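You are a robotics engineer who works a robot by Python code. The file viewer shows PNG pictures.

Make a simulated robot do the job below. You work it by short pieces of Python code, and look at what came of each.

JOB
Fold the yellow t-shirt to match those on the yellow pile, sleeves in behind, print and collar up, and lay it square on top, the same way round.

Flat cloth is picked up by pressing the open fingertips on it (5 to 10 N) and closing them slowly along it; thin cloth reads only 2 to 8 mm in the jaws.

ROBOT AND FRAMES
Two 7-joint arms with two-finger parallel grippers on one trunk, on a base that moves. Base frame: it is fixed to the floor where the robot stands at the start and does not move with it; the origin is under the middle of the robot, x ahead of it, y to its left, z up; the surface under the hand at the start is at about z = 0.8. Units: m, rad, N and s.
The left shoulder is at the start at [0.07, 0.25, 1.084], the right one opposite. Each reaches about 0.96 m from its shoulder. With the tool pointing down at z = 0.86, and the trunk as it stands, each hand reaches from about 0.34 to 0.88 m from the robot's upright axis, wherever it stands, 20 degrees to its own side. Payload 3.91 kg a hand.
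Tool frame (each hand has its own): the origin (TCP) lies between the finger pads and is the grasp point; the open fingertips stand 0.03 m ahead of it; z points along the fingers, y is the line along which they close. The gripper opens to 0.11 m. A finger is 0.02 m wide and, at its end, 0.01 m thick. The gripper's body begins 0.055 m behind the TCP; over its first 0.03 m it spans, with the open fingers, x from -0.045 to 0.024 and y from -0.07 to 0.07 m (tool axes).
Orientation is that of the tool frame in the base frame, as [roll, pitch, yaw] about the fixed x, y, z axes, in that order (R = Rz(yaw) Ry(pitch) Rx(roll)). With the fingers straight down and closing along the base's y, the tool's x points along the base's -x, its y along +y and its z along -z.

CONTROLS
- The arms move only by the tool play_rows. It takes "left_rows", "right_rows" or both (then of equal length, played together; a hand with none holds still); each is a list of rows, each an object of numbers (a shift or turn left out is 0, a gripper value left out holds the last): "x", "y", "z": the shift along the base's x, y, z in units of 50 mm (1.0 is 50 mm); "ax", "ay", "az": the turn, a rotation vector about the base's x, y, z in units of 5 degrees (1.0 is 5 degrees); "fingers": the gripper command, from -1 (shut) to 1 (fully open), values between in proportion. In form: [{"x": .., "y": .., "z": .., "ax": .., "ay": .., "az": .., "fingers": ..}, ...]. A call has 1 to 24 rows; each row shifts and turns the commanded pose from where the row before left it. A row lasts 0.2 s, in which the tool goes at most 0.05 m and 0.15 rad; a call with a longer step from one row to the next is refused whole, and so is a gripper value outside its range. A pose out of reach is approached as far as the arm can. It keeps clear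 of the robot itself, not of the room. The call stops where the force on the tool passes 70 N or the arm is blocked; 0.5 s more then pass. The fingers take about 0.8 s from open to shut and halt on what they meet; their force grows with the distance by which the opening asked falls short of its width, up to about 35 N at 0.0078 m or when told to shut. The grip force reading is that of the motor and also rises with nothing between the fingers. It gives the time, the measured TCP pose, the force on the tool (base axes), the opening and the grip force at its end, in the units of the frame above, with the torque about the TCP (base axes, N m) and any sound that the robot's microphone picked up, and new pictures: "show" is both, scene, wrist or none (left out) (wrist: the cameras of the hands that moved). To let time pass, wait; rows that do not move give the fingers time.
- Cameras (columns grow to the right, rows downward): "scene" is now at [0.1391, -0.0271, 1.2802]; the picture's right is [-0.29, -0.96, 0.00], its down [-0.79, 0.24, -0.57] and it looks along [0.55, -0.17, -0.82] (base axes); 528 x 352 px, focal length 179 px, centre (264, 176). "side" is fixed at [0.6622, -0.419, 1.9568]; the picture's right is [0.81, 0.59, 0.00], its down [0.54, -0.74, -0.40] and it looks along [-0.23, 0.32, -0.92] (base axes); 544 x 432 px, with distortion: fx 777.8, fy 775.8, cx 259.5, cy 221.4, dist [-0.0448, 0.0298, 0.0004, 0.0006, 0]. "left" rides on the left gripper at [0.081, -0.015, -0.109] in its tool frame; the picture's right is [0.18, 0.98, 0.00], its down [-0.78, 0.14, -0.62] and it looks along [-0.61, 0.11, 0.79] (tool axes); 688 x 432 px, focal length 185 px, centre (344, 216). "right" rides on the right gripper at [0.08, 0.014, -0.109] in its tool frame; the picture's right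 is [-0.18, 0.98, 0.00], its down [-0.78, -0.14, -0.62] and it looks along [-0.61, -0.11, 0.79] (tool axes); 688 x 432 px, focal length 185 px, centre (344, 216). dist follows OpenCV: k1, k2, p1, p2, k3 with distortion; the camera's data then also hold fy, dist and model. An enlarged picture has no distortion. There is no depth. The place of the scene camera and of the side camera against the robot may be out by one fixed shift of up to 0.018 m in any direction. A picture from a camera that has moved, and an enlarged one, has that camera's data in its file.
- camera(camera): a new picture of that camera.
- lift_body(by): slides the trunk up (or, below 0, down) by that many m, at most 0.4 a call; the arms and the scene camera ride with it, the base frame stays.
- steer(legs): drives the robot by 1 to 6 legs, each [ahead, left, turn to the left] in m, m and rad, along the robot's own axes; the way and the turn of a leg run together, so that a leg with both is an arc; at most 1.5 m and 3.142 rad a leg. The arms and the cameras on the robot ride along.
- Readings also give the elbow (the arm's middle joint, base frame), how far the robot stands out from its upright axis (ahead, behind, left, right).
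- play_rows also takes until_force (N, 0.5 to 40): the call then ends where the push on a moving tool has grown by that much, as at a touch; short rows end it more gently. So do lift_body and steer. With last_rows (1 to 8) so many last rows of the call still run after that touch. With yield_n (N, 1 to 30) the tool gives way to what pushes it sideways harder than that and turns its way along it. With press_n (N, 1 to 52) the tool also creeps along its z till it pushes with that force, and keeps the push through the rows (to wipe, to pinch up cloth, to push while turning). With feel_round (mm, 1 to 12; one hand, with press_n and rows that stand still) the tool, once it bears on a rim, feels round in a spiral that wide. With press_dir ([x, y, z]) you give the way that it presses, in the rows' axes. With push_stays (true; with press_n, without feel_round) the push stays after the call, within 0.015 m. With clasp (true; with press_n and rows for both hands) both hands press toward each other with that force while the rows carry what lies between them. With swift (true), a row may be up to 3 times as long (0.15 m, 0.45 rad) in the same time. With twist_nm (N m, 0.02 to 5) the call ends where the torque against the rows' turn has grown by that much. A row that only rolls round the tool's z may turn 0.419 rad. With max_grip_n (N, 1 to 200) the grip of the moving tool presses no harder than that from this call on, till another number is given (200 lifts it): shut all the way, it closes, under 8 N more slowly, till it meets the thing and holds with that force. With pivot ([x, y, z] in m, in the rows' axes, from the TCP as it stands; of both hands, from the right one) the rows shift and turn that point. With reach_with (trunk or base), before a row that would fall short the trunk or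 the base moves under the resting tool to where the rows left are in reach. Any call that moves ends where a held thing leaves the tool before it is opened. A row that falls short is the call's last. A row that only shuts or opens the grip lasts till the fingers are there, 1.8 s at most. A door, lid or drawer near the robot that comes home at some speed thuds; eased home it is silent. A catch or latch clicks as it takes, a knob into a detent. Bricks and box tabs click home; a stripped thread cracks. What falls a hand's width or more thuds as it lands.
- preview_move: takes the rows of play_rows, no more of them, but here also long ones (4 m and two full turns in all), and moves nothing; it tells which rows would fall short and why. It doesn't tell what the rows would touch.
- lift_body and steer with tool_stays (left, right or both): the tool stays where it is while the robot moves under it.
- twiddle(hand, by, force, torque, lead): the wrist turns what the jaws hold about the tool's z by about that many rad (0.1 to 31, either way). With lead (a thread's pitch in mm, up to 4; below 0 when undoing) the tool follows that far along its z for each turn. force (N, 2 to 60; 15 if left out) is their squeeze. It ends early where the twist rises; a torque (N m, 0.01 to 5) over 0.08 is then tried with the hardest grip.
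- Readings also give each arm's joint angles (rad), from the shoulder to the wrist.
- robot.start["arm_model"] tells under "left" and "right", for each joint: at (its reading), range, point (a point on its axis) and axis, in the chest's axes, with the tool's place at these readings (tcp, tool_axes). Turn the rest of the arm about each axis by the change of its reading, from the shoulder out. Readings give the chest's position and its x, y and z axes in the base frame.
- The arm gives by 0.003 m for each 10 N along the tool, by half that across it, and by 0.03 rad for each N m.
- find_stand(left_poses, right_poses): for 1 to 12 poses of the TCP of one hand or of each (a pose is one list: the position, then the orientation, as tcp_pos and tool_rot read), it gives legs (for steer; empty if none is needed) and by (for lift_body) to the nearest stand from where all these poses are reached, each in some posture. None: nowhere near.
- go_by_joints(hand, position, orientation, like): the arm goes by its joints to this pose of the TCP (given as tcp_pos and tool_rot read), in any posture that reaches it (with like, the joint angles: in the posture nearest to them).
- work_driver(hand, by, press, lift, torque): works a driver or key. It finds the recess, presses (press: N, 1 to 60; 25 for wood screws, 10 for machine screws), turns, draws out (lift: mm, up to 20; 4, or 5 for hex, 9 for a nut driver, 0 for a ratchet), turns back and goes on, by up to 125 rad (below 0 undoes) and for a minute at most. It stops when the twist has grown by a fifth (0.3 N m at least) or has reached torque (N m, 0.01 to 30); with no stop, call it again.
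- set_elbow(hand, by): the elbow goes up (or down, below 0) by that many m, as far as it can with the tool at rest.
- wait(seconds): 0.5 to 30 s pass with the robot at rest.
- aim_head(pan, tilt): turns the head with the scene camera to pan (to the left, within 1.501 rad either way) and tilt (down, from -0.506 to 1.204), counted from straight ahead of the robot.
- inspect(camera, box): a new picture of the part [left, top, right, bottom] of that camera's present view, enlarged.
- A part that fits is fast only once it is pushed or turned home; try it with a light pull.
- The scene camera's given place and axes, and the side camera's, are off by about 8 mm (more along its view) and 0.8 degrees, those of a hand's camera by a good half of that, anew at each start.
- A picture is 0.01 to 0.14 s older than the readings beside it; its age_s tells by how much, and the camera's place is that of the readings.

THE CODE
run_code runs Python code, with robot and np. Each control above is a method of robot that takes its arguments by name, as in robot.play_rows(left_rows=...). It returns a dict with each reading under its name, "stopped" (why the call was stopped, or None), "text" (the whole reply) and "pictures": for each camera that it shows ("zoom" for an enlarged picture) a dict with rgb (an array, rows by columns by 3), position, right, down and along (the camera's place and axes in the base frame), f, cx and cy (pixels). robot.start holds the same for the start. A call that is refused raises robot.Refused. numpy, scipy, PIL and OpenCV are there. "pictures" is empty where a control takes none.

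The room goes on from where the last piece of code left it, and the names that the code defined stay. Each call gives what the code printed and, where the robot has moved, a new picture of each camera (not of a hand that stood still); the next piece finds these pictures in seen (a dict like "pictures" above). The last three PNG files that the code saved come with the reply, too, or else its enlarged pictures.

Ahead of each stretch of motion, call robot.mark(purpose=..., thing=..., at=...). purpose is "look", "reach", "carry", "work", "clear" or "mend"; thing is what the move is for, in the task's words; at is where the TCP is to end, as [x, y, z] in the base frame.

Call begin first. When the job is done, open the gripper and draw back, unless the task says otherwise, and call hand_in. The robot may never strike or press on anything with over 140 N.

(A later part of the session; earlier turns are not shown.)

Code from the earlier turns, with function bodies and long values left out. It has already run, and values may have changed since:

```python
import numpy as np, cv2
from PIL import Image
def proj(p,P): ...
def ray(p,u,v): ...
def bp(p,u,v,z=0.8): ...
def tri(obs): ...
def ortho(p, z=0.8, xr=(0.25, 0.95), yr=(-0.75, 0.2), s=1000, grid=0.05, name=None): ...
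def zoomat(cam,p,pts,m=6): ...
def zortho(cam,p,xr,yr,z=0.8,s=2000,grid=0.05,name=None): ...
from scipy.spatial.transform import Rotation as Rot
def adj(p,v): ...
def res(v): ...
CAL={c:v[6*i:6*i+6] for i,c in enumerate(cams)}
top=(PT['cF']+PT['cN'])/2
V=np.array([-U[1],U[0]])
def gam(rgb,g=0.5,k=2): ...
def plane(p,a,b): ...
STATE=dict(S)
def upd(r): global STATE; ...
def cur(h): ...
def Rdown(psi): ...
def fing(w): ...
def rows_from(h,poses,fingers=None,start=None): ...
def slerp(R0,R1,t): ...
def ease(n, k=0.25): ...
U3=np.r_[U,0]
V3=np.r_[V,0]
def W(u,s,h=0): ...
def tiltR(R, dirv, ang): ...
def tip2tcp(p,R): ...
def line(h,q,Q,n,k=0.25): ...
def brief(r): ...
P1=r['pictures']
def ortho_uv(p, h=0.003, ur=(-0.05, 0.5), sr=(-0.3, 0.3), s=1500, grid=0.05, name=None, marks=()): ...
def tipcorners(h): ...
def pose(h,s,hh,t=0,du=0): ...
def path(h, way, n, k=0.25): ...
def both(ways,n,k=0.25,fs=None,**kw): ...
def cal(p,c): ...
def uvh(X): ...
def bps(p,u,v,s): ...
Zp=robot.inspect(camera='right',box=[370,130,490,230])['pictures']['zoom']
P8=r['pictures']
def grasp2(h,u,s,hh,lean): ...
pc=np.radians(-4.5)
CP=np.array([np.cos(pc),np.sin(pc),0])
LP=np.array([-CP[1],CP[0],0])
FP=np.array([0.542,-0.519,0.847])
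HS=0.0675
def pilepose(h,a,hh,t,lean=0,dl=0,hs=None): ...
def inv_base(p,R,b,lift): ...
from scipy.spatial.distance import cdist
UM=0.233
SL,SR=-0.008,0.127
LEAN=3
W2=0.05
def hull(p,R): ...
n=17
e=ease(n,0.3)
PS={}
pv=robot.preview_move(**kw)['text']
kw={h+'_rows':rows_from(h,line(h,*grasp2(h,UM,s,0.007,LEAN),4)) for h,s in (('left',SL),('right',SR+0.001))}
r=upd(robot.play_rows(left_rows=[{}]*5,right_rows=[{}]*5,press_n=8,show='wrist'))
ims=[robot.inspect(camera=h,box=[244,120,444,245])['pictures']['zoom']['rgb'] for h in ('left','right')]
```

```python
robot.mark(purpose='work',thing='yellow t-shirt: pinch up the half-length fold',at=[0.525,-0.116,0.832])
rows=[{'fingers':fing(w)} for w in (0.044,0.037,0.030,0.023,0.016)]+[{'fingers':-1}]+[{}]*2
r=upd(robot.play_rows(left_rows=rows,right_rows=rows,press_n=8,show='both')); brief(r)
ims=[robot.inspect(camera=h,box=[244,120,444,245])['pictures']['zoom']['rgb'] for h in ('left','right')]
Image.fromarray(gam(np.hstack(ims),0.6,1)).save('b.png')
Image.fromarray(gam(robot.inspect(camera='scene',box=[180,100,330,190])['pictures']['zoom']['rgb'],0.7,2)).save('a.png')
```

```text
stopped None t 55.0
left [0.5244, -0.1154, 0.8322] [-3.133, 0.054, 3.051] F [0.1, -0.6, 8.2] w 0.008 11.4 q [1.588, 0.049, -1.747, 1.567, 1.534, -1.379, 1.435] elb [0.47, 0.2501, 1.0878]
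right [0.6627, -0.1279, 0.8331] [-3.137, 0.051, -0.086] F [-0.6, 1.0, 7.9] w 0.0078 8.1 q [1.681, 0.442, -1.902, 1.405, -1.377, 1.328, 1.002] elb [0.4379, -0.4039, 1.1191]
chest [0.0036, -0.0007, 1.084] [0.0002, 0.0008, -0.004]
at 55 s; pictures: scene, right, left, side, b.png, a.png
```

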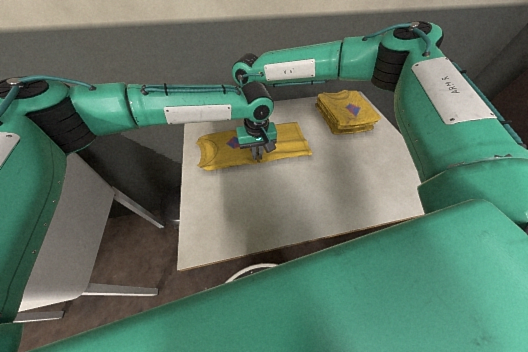

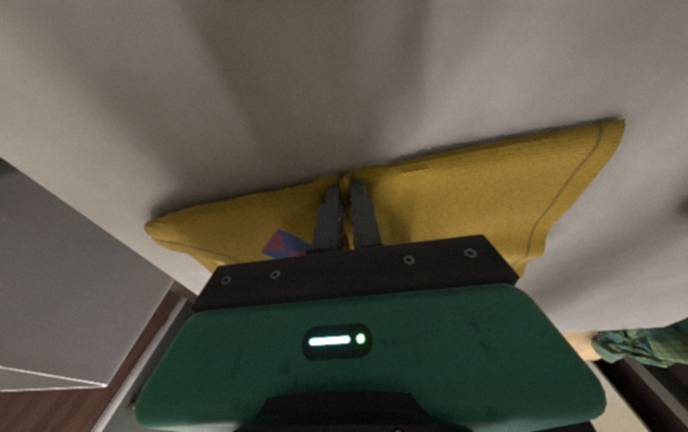

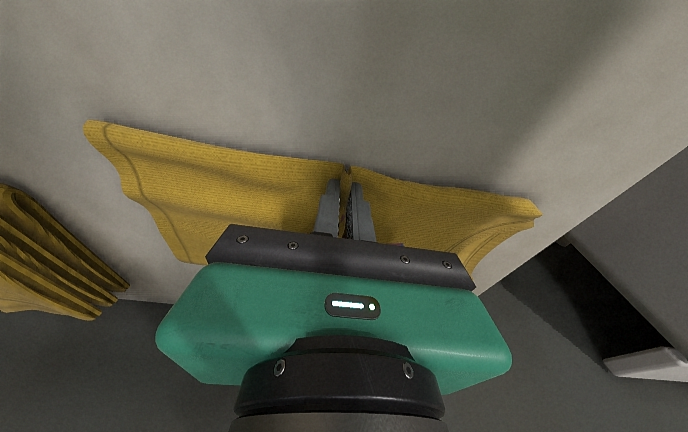

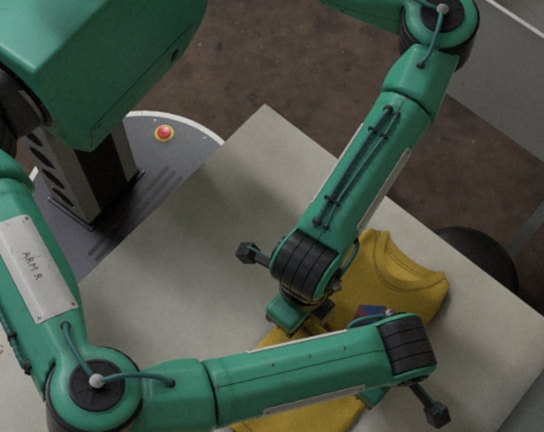

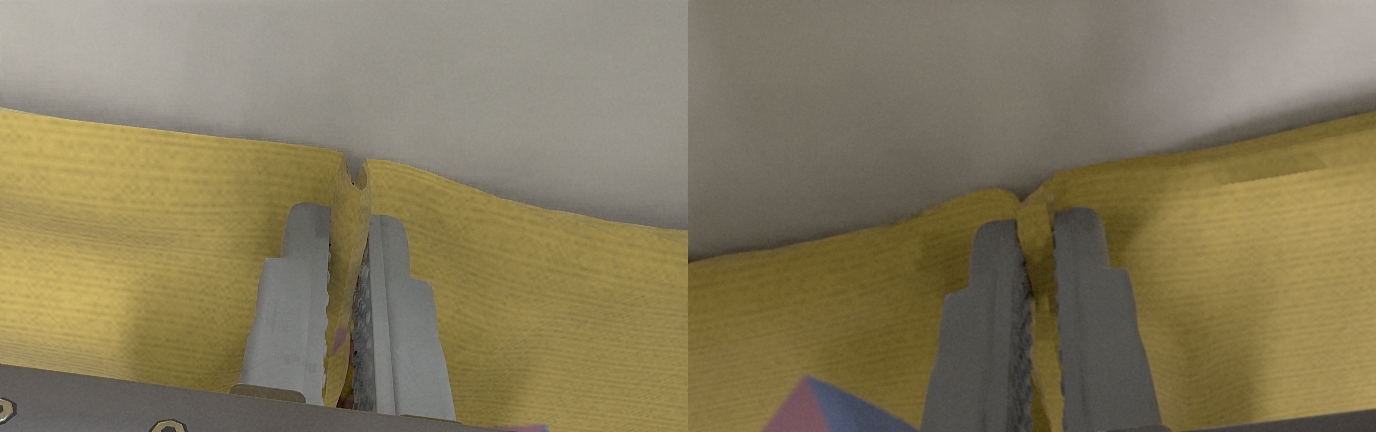

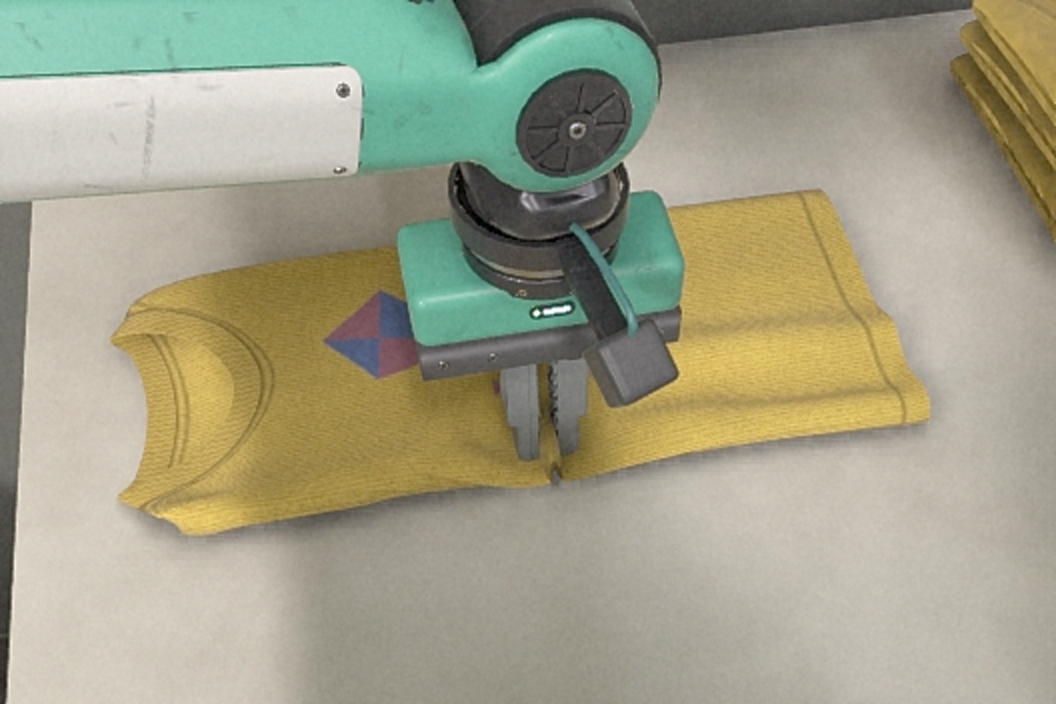

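```python
robot.mark(purpose='work',thing='yellow t-shirt: lift at half length to fold it in two',at=[0.525,-0.116,1.12])
kw={h+'_rows':rows_from(h,line(h,*grasp2(h,UM,s,0.15,LEAN),12)) for h,s in (('left',SL-0.001),('right',SR+0.002))}
r=upd(robot.play_rows(show='both',**kw)); brief(r)
ims=[robot.inspect(camera=h,box=[214,80,474,245])['pictures']['zoom']['rgb'] for h in ('left','right')]
Image.fromarray(gam(np.hstack(ims),0.6,1)).save('b.png')
Image.fromarray(gam(robot.inspect(camera='scene',box=[180,80,330,190])['pictures']['zoom']['rgb'],0.7,2)).save('a.png')
```

```text
stopped None t 57.8
left [0.5244, -0.1166, 0.9767] [3.138, 0.052, 3.053] F [0.0, -0.1, -0.7] w 0.008 10.8 q [1.768, 0.056, -1.578, 1.555, 1.71, -1.571, 1.408] elb [0.4629, 0.2529, 1.1631]
right [0.6637, -0.1289, 0.9755] [3.138, 0.054, -0.094] F [-0.3, 0.2, -0.3] w 0.007 6.7 q [1.857, 0.45, -1.806, 1.393, -1.258, 1.545, 0.997] elb [0.425, -0.4069, 1.1839]
chest [0.0049, -0.0009, 1.0841] [0.0002, 0.0008, -0.004]
at 58 s; pictures: scene, right, left, side, b.png, a.png
```

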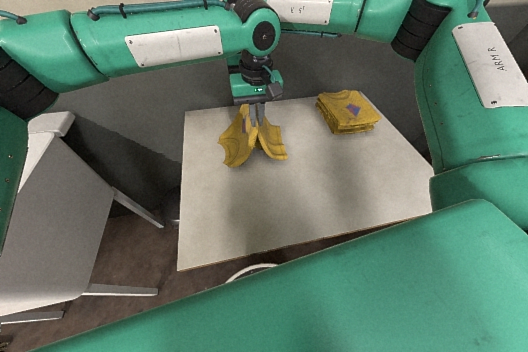

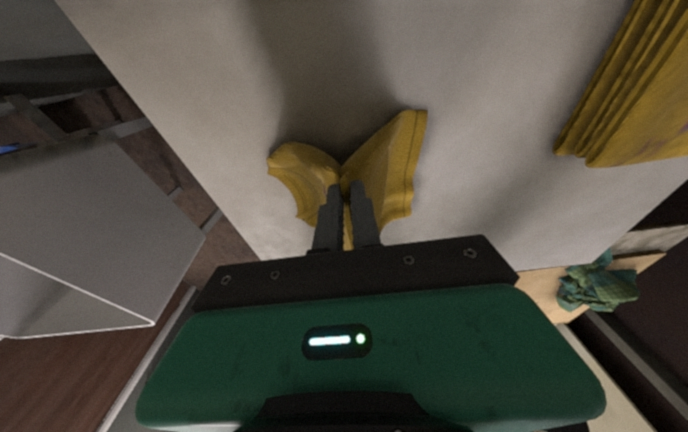

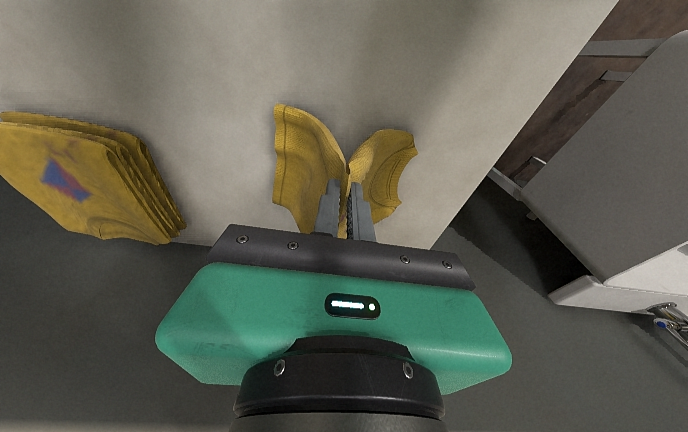

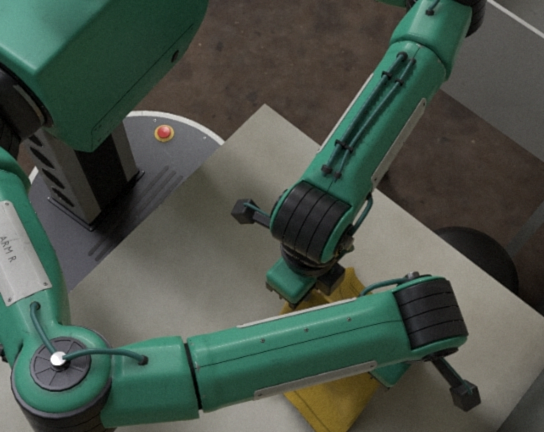

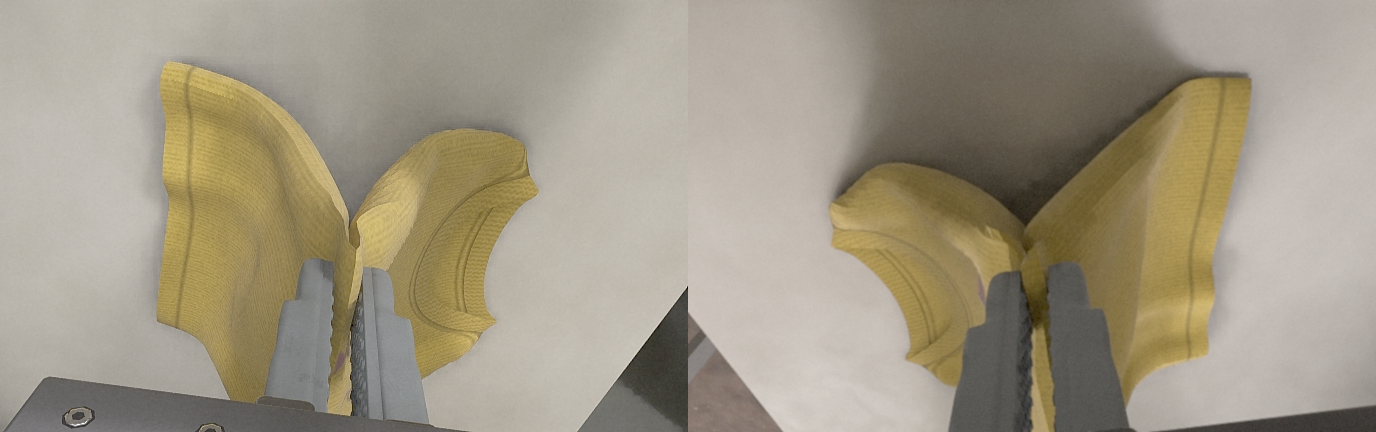

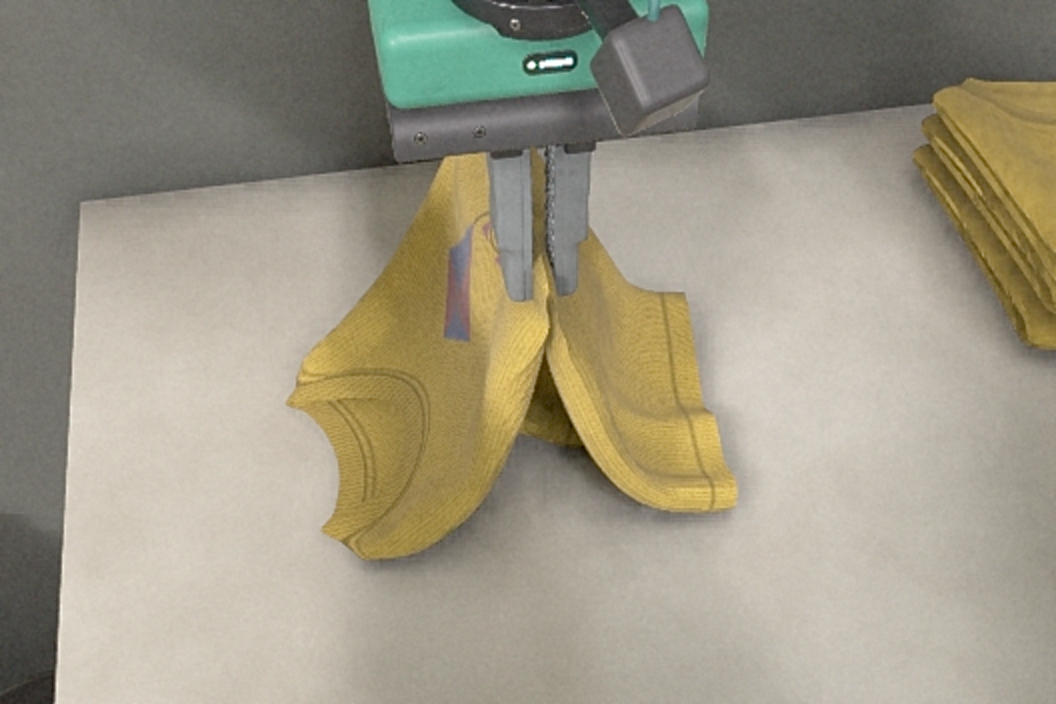

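```python
r=upd(robot.lift_body(by=0.135)); brief(r)
PA={c:robot.camera(camera=c)['pictures'][c] for c in ('scene','left','right')}
ims=[robot.inspect(camera=h,box=[244,90,444,245])['pictures']['zoom']['rgb'] for h in ('left','right')]
Image.fromarray(gam(np.hstack(ims),0.6,1)).save('b.png')
q=cal(robot.inspect(camera='scene',box=[180,80,330,200])['pictures']['zoom'],'scene')
Image.fromarray(gam(q['rgb'],0.7,2)).save('a.png')
```

```text
stopped None t 60.5
left [0.5247, -0.116, 1.1101] [3.138, 0.051, 3.053] F [-0.1, -0.1, -0.5] w 0.008 11.1 q [1.78, 0.058, -1.588, 1.557, 1.723, -1.562, 1.408] elb [0.4622, 0.253, 1.3]
right [0.6641, -0.1286, 1.1092] [3.138, 0.056, -0.094] F [-0.1, -0.2, -0.3] w 0.007 6.0 q [1.871, 0.449, -1.822, 1.395, -1.244, 1.536, 0.995] elb [0.4241, -0.4061, 1.3212]
chest [0.0061, -0.0011, 1.2169] [0.0002, 0.0008, -0.004]
at 61 s; pictures: scene, right, left, side, b.png, a.png
```

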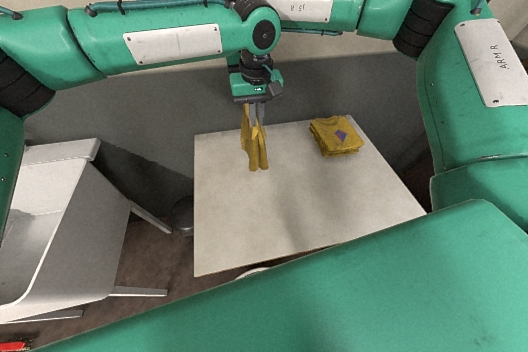

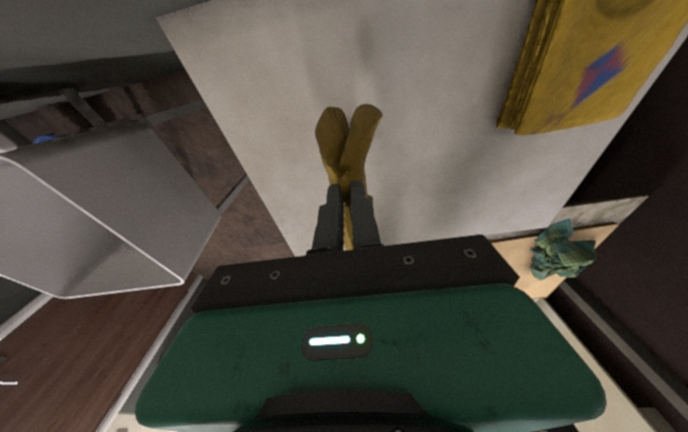

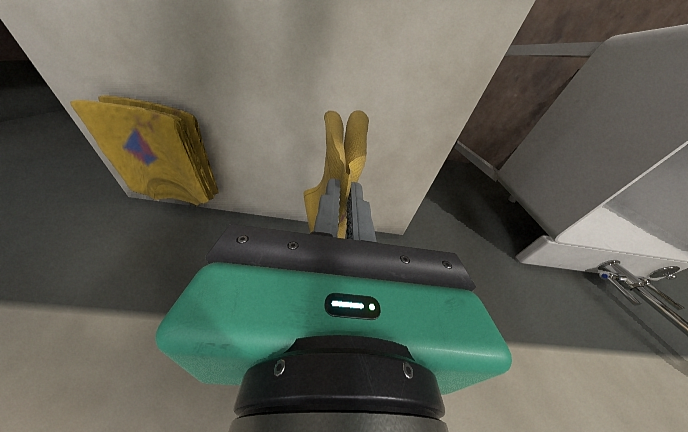

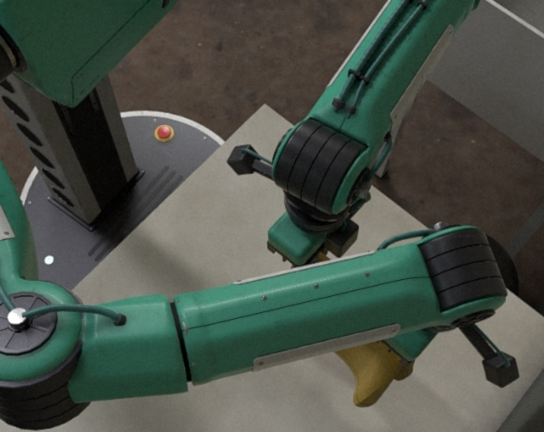

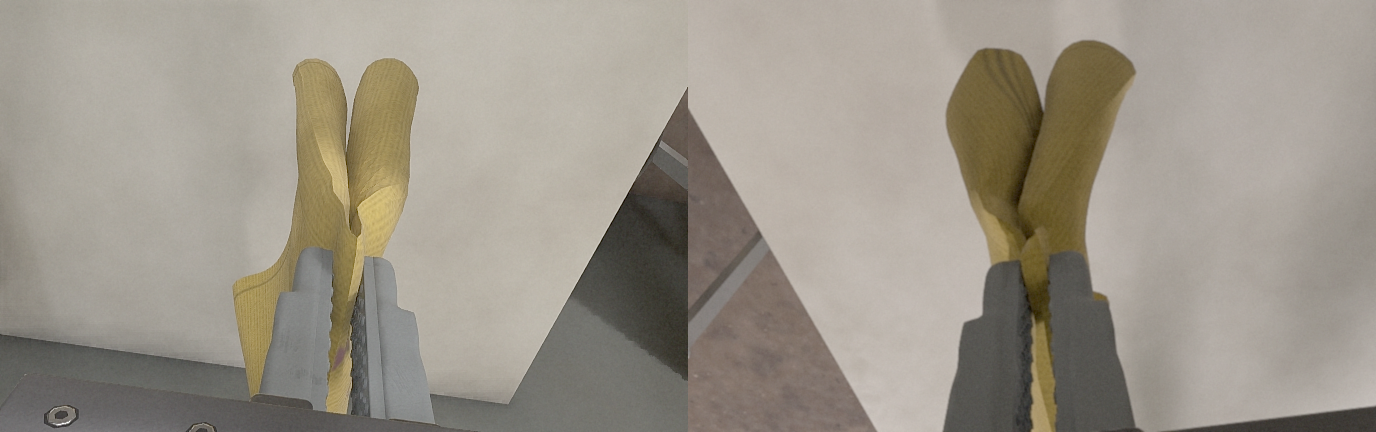

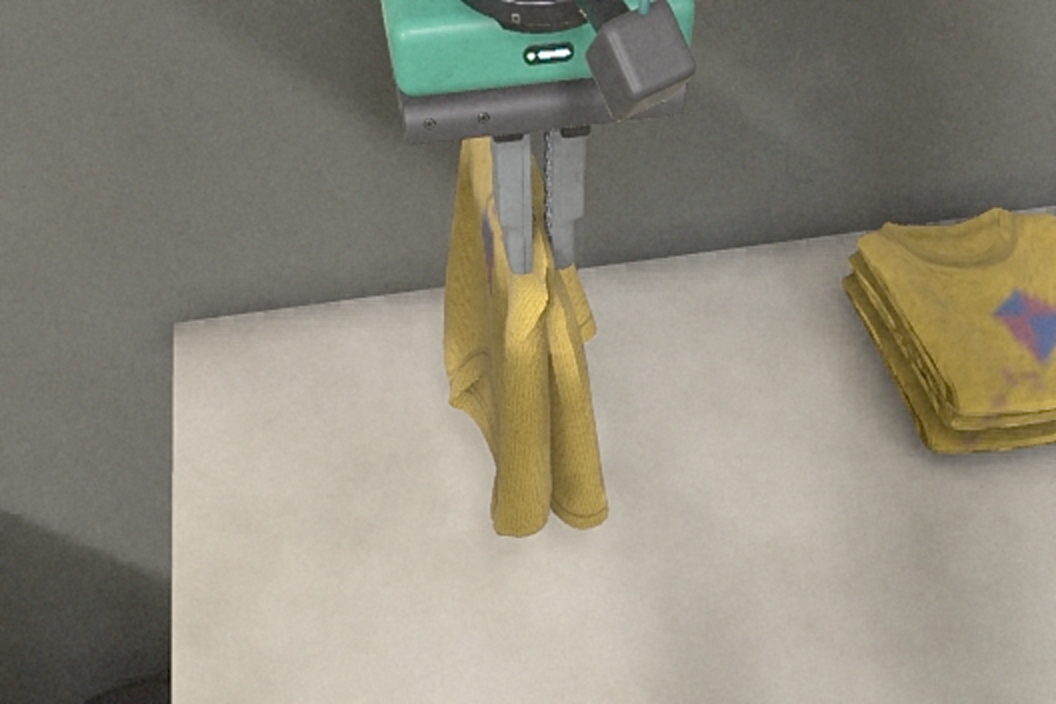

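```python
robot.mark(purpose='carry',thing='folded yellow t-shirt to the yellow pile',at=[float(x) for x in pilepose('left',0.018,0.02,38,LEAN)[0]])
r=upd(robot.steer(legs=[[0.07,-0.015,float(np.radians(-30))]])); brief(r); print(r['text'][-400:])
PB={c:robot.camera(camera=c)['pictures'][c] for c in ('scene','left','right')}
```

```text
stopped None t 63.6
left [0.461, -0.3948, 1.1109] [3.138, 0.052, 2.532] F [0.0, 0.0, -0.6] w 0.008 10.8 q [1.78, 0.058, -1.588, 1.557, 1.724, -1.562, 1.41] elb [0.5901, -0.043, 1.3001]
right [0.5757, -0.4749, 1.1099] [3.138, 0.056, -0.614] F [-0.1, 0.0, -0.4] w 0.0068 6.2 q [1.871, 0.449, -1.822, 1.395, -1.244, 1.536, 0.995] elb [0.2299, -0.596, 1.322]
chest [0.0683, -0.0371, 1.2169] [0.0612, -0.0333, -0.524]
ght_joint angles: [1.871, 0.449, -1.822, 1.395, -1.244, 1.536, 0.995]
right_elbow: [0.2299, -0.596, 1.322]
trunk travel left (down, up): [-0.652, 0.288]
robot x, y, heading: [0.0612, -0.0333, -0.524]
stands out: [0.78, 0.29, 0.32, 0.49]
chest position: [0.0683, -0.0371, 1.2169]
chest axes: [[0.8679, -0.4968, -0.0048], [0.4968, 0.8679, 0.0013], [0.0036, -0.0035, 1.0]]
head pan, tilt: [-0.297, 0.96]
at 64 s; pictures: scene, right, left, side
```

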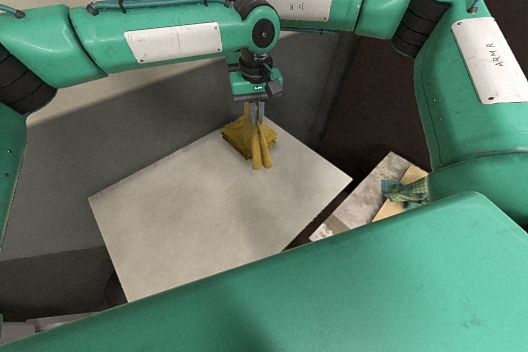

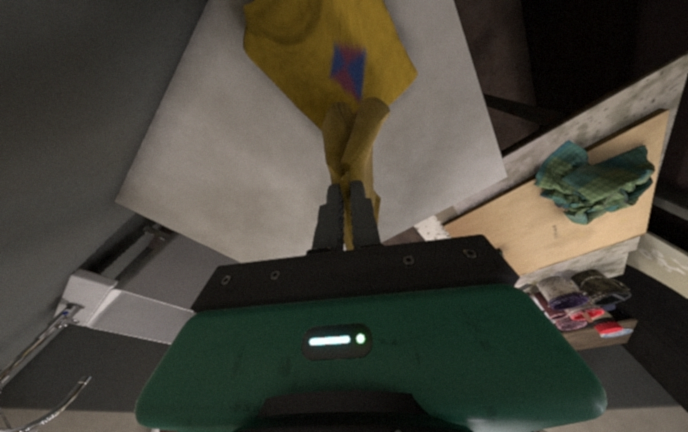

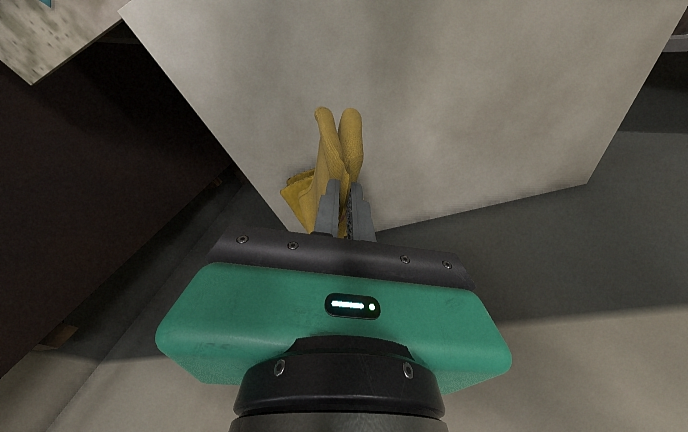

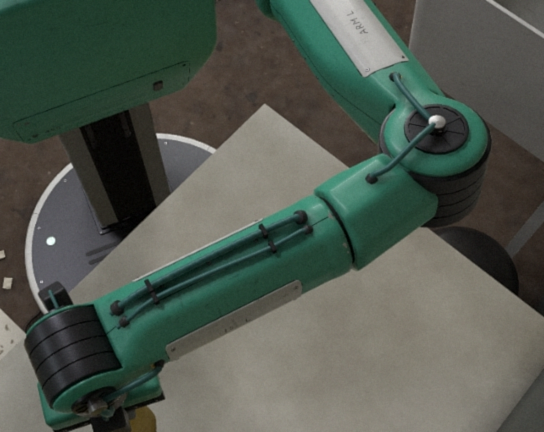

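```python
def tips(h): p,R=cur(h); return p+0.03*R[:,2]
tl,tr=tips('left'),tips('right'); HS=np.linalg.norm(tl-tr)/2; print(HS,tl,tr)
def pair(m,head,t,lean=LEAN):
    c=np.array([np.cos(head),np.sin(head),0]); l=np.array([-c[1],c[0],0]); out={}
    for h,sg in (('left',1),('right',-1)):
        R=tiltR(tiltR(Rdown(head+sg*np.pi/2),-sg*l,np.radians(lean)),c,np.radians(t))
        out[h]=(tip2tcp(m+sg*HS*l,R),R)
    return out
m0=(tl+tr)/2; h0=np.arctan2(*(tl-tr)[[1,0]])-np.pi/2
m1=FP+0.21*CP+[0,0,0.238]
n=18; seq=[]
for t in ease(n,0.35):
    seq.append(pair(m0+(m1-m0)*t**1.25,h0+(pc-h0)*min(1,t/0.92),30*min(1,t/0.9)))
# wall clearance: wall line 1 cm behind the table's far edge
def wallgap(P): return 0.3093+0.01-((P[:,:2]-top)@V).max()
print([round(min(wallgap(hull(*s[h])) for h in s),3) for s in seq])
kw={h+'_rows':rows_from(h,[s[h] for s in seq]) for h in ('left','right')}
pv=robot.preview_move(**kw)['text']; print(pv)
if pv.startswith('every'):
    r=upd(robot.play_rows(show='both',**kw)); brief(r); PC=r['pictures']
    ZC={h:robot.inspect(camera=h,box=[150,40,540,260])['pictures']['zoom'] for h in ('left','right')}
    Image.fromarray(gam(np.hstack([ZC[h]['rgb'] for h in ZC]),0.6,1)).save('b.png')
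    q=robot.inspect(camera='scene',box=[170,50,320,180])['pictures']['zoom']
    Image.fromarray(gam(q['rgb'],0.7,2)).save('a.png')
```

```text
0.0683326195291335 [ 0.46234014 -0.39560438  1.08094074] [ 0.57426548 -0.47402069  1.07994722]
[np.float64(0.132), np.float64(0.132), np.float64(0.131), np.float64(0.13), np.float64(0.129), np.float64(0.127), np.float64(0.119), np.float64(0.108), np.float64(0.098), np.float64(0.089), np.float64(0.081), np.float64(0.072), np.float64(0.064), np.float64(0.057), np.float64(0.051), np.float64(0.039), np.float64(0.031), np.float64(0.026)]
every row is in reach
stopped None t 69.7
left [0.7425, -0.463, 1.1104] [2.614, 0.044, 1.466] F [-0.4, 0.2, -1.6] w 0.0076 10.4 q [1.77, -0.047, -1.792, 0.887, 1.356, -1.361, -0.171] elb [0.569, -0.0787, 1.291]
right [0.7317, -0.6032, 1.1104] [-2.62, 0.045, -1.626] F [0.2, 1.0, 0.1] w 0.0063 3.4 q [1.749, 0.377, -1.78, 0.916, -1.344, 1.031, 1.637] elb [0.2608, -0.5821, 1.2801]
chest [0.0692, -0.0371, 1.2161] [0.0613, -0.0333, -0.524]
at 70 s; pictures: scene, right, left, side, b.png, a.png
```

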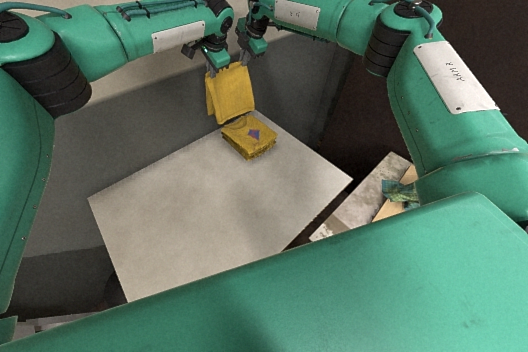

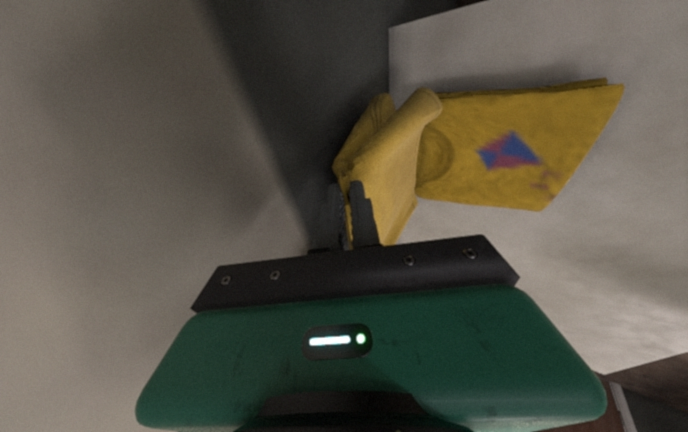

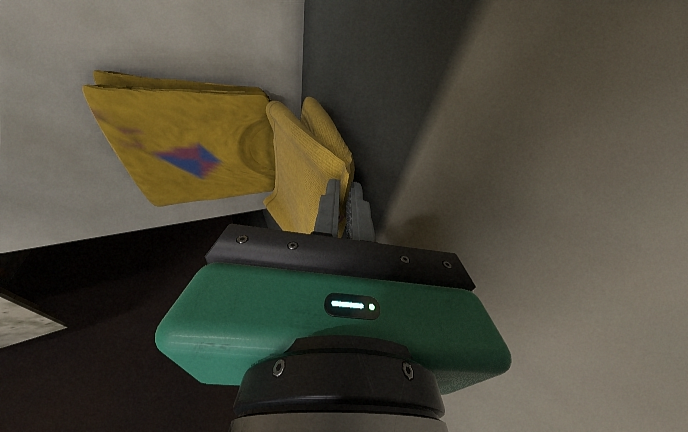

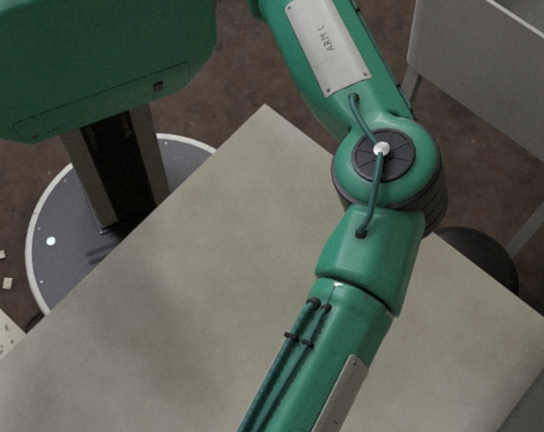

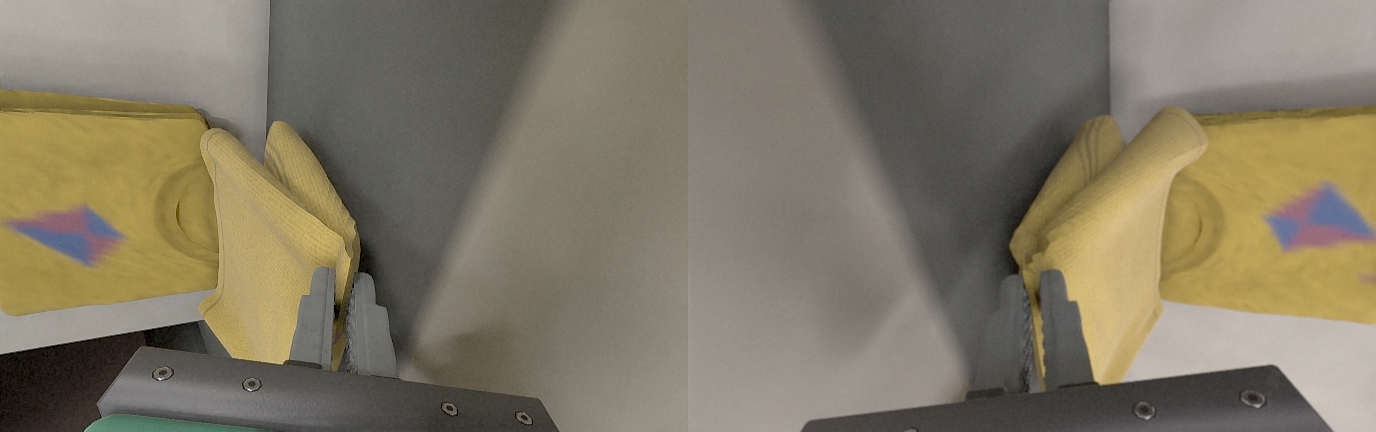

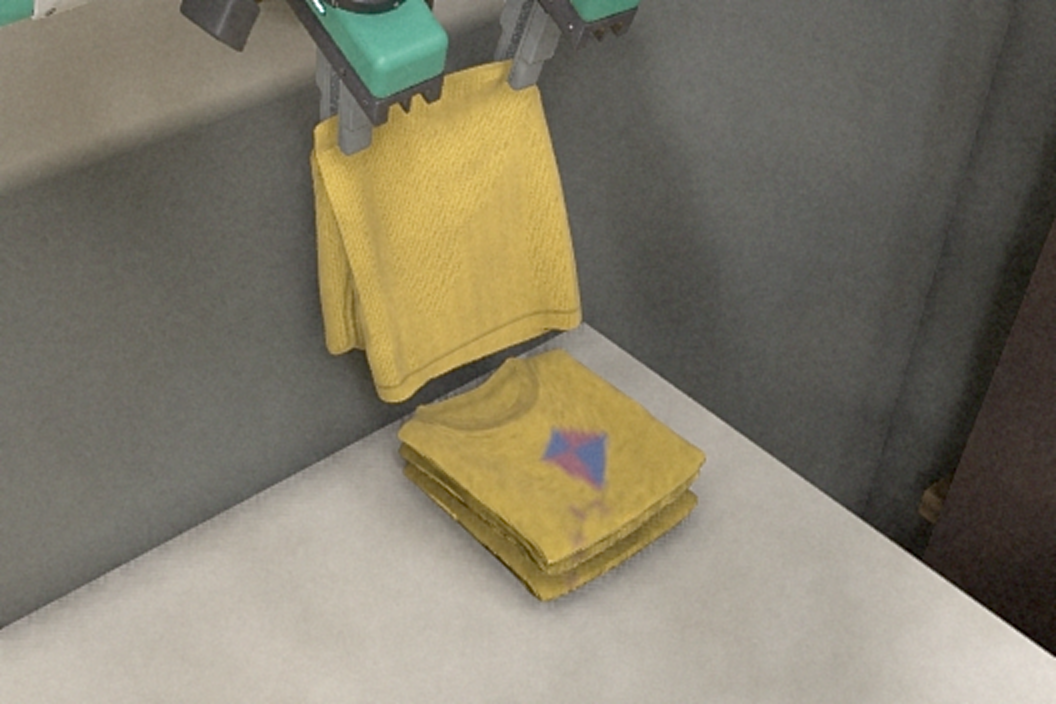

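```python
def ortho_p(p,hh=0.0,ar=(-0.08,0.32),lr=(-0.16,0.16),s=1500,grid=0.05,marks=()):
    A,L=np.meshgrid(np.arange(ar[1],ar[0],-1/s),np.arange(lr[1],lr[0],-1/s),indexing='ij')
    P=FP+[0,0,hh]+A[...,None]*CP+L[...,None]*LP
    uv=proj(p,P).astype(np.float32)
    im=cv2.remap(np.ascontiguousarray(p['rgb']),uv[...,0]-0.5,uv[...,1]-0.5,cv2.INTER_CUBIC)
    im=(255*(im/255.)**0.65).astype(np.uint8); ov=im.copy()
    for x in np.arange(np.ceil(ar[0]/grid)*grid,ar[1],grid):
        rr=int(round((ar[1]-x)*s)); cv2.line(ov,(0,rr),(im.shape[1],rr),(0,255,255),1)
        for o in (im,ov): cv2.putText(o,'%.2f'%x,(2,rr-2),0,0.4,(255,255,255),1)
    for y in np.arange(np.ceil(lr[0]/grid)*grid,lr[1],grid):
        c=int(round((lr[1]-y)*s)); cv2.line(ov,(c,0),(c,im.shape[0]),(0,255,255),1)
        for o in (im,ov): cv2.putText(o,'%.2f'%y,(c+2,12),0,0.4,(255,255,255),1)
    return cv2.addWeighted(im,0.7,ov,0.3,0)
def alh(X): d=X-FP; return np.round([d@CP,d@LP,d[2]],4)
def cal_scene(p):
    # the scene camera's error rides with the robot
    Rb=Rot.from_euler('z',STATE['robot x, y, heading'][2]+0.004).as_matrix()
    return adj(p,np.r_[Rb@CAL['scene'][:3],Rb@CAL['scene'][3:]])
qs=cal_scene(q)
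zl=robot.inspect(camera='left',box=[70,50,330,240])['pictures']['zoom']; zr=robot.inspect(camera='right',box=[370,40,640,230])['pictures']['zoom']
Image.fromarray(np.vstack([np.hstack([ortho_p(zl),ortho_p(zr)]),np.hstack([ortho_p(qs),ortho_p(Zp)])])).save('a.png')
for nme,obs in [('hem left',[(qs,385/2,396/2),(ZC['left'],203,140)]),('hem right',[(qs,579/2,320/2),(ZC['right'],1206-688,148)]),('hem right by left cam',[(qs,579/2,320/2),(ZC['left'],199,307)]),('hem mid',[(qs,470/2,357/2),(ZC['left'],219,230)]),('shoulder left',[(qs,333/2,353/2),(ZC['left'],278,121)])]:
    X,e=tri(obs); print(nme,alh(X),e)
print([alh(tips(h)) for h in ('left','right')])
print('scene tips',[alh(bp(qs,a/2,b/2,1.078)) for a,b in [(355,152),(523,88)]])
```

```text
hem left [0.1885 0.0938 0.0588] [array([ 2.9, -1.2]), array([ 1.2, -7.1])]
hem right [ 0.1608 -0.0776  0.0589] [array([0.3, 0.1]), array([-0.8,  0.6])]
hem right by left cam [ 0.1707 -0.0798  0.0474] [array([-2.2,  2.8]), array([0.6, 5.5])]
hem mid [0.1968 0.012  0.047 ] [array([0., 0.]), array([-0.,  0.])]
shoulder left [0.238  0.1095 0.0767] [array([ 0.2, -0. ]), array([ 0.1, -0.3])]
[array([0.2106, 0.07  , 0.2375]), array([ 0.2106, -0.0675,  0.2374])]
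scene tips [array([0.2048, 0.0699, 0.231 ]), array([ 0.2003, -0.067 ,  0.231 ])]
at 70 s; pictures: a.png
```

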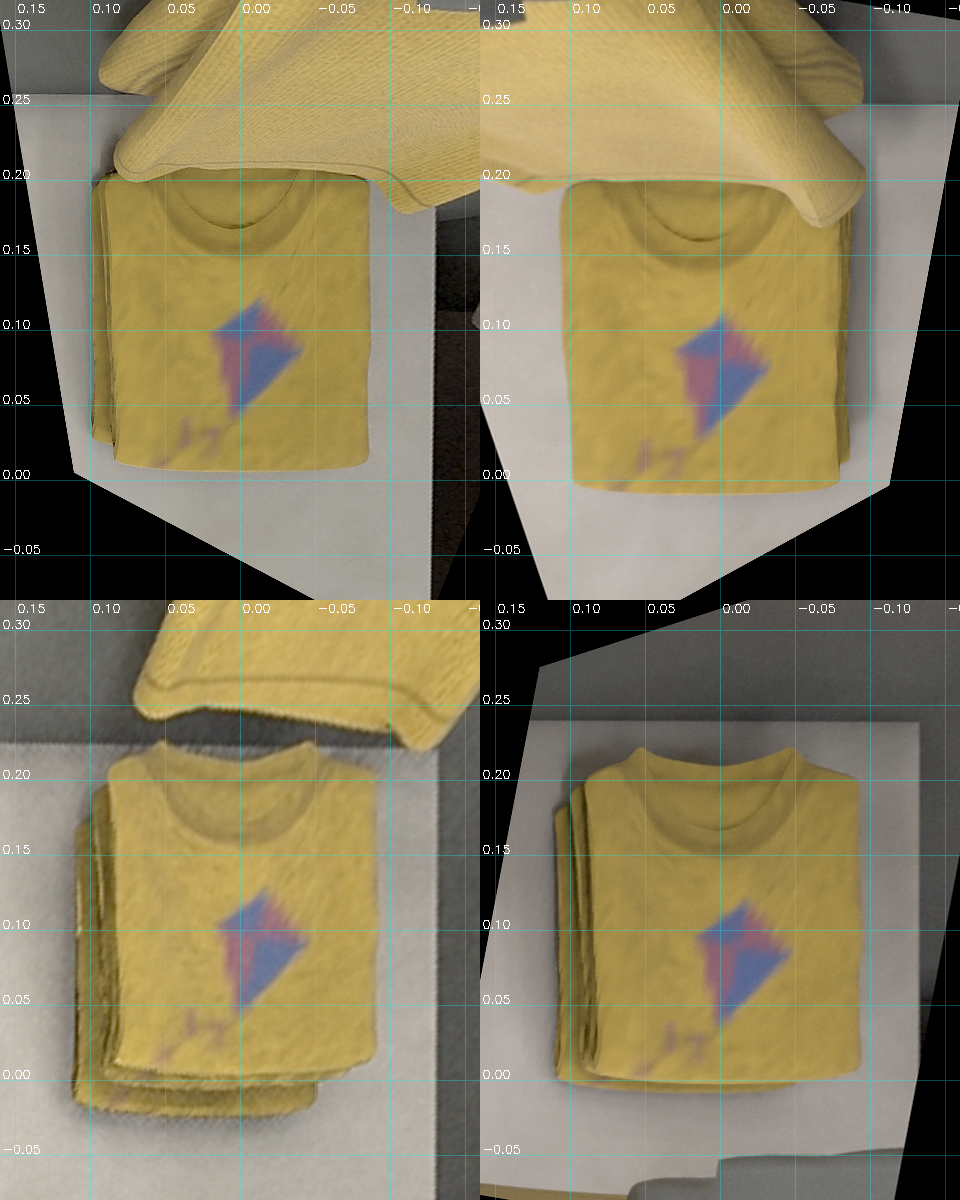

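```python
HS=0.0678
def pp(a,hh,t,dl=0.002): return pair(FP+a*CP+dl*LP+[0,0,hh],pc,t)
way=[pp(0.226,0.212,39),pp(0.224,0.192,40),pp(0.18,0.178,40)]
print([round(min(wallgap(hull(*s[h])) for h in s),3) for s in way])
kw={h+'_rows':rows_from(h,path(h,[s[h] for s in way],11)) for h in ('left','right')}
pv=robot.preview_move(**kw)['text']; print(pv)
def look3():
    global ZC,q
    ZC={'left':robot.inspect(camera='left',box=[150,40,540,260])['pictures']['zoom'],'right':robot.inspect(camera='right',box=[150,40,540,260])['pictures']['zoom']}
    Image.fromarray(gam(np.hstack([ZC[h]['rgb'] for h in ZC]),0.6,1)).save('b.png')
    q=robot.inspect(camera='scene',box=[185,70,305,175])['pictures']['zoom']
    Image.fromarray(gam(q['rgb'],0.7,2)).save('a.png')
if pv.startswith('every'):
    r=upd(robot.play_rows(show='both',**kw)); brief(r); look3()
```

```text
[np.float64(0.029), np.float64(0.034), np.float64(0.078)]
every row is in reach
stopped None t 73.9
left [0.7077, -0.4605, 1.0483] [2.452, 0.042, 1.461] F [0.4, 0.5, -0.8] w 0.0076 9.7 q [1.74, -0.035, -1.916, 1.112, 1.169, -1.306, 0.119] elb [0.5749, -0.0749, 1.2781]
right [0.6953, -0.5979, 1.0486] [-2.44, 0.039, -1.616] F [0.2, 1.2, 0.3] w 0.0046 35.3 q [1.71, 0.559, -1.874, 1.257, -1.534, 0.696, 1.852] elb [0.204, -0.627, 1.2601]
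chest [0.0687, -0.0371, 1.2168] [0.0613, -0.0333, -0.524]
at 74 s; pictures: scene, right, left, side, b.png, a.png
```

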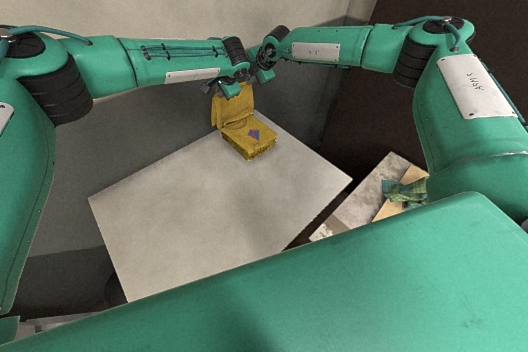

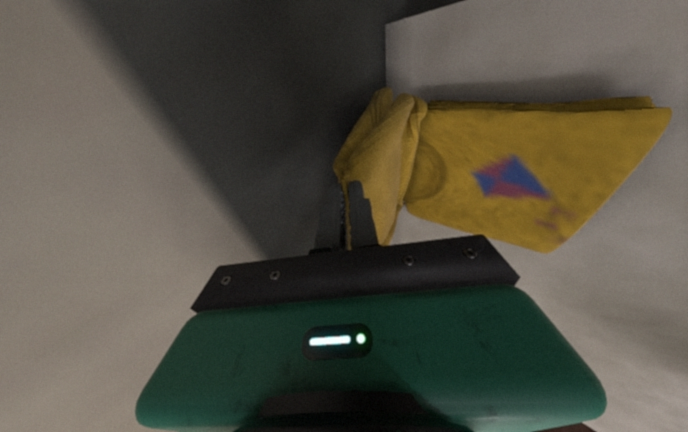

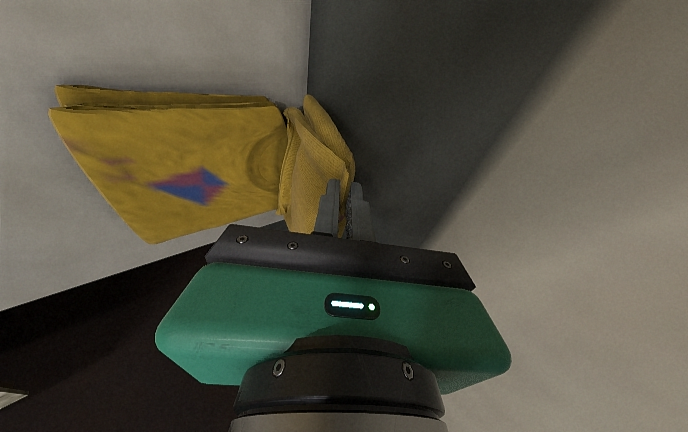

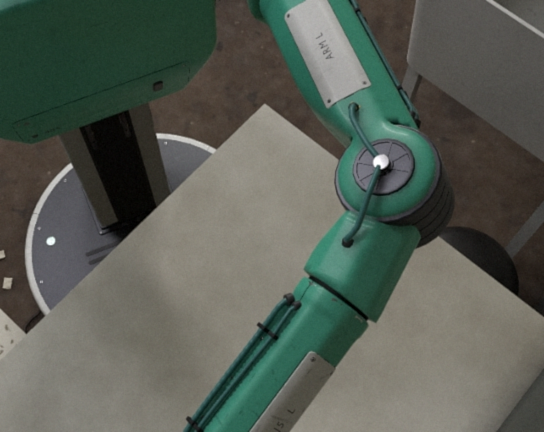

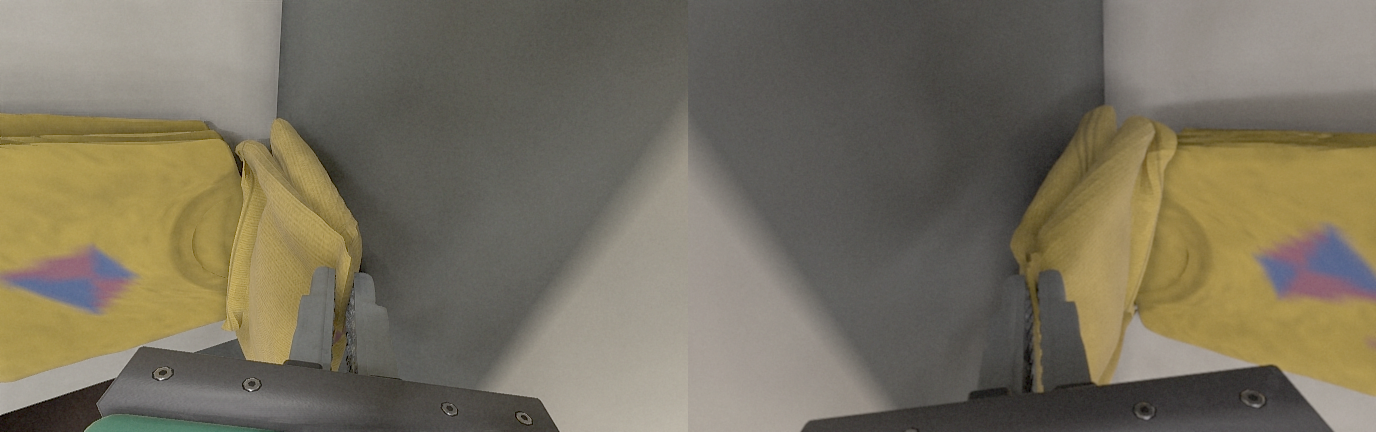

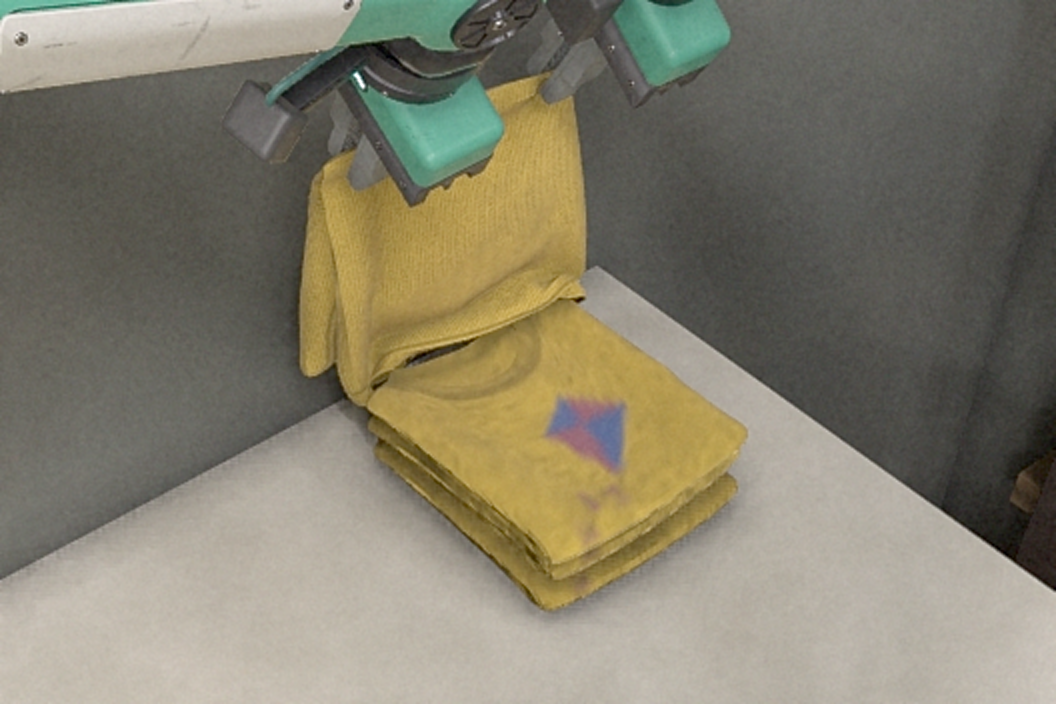

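```python
way=[pp(0.16,0.186,40),pp(0.128,0.172,40)]
kw={h+'_rows':rows_from(h,path(h,[s[h] for s in way],7)) for h in ('left','right')}
r=upd(robot.play_rows(show='both',**kw)); brief(r); look3()
```

```text
stopped None t 76.1
left [0.6556, -0.4568, 1.0419] [2.44, 0.041, 1.459] F [0.2, 0.3, -0.8] w 0.0076 9.7 q [1.751, -0.04, -1.911, 1.253, 1.136, -1.377, 0.25] elb [0.573, -0.0771, 1.2822]
right [0.6454, -0.5947, 1.0426] [-2.442, 0.04, -1.614] F [0.1, 1.0, 0.2] w 0.0046 34.7 q [1.74, 0.679, -1.906, 1.452, -1.63, 0.681, 1.965] elb [0.1601, -0.6489, 1.265]
chest [0.0682, -0.0373, 1.2168] [0.0613, -0.0333, -0.524]
at 77 s; pictures: scene, right, left, side, b.png, a.png
```

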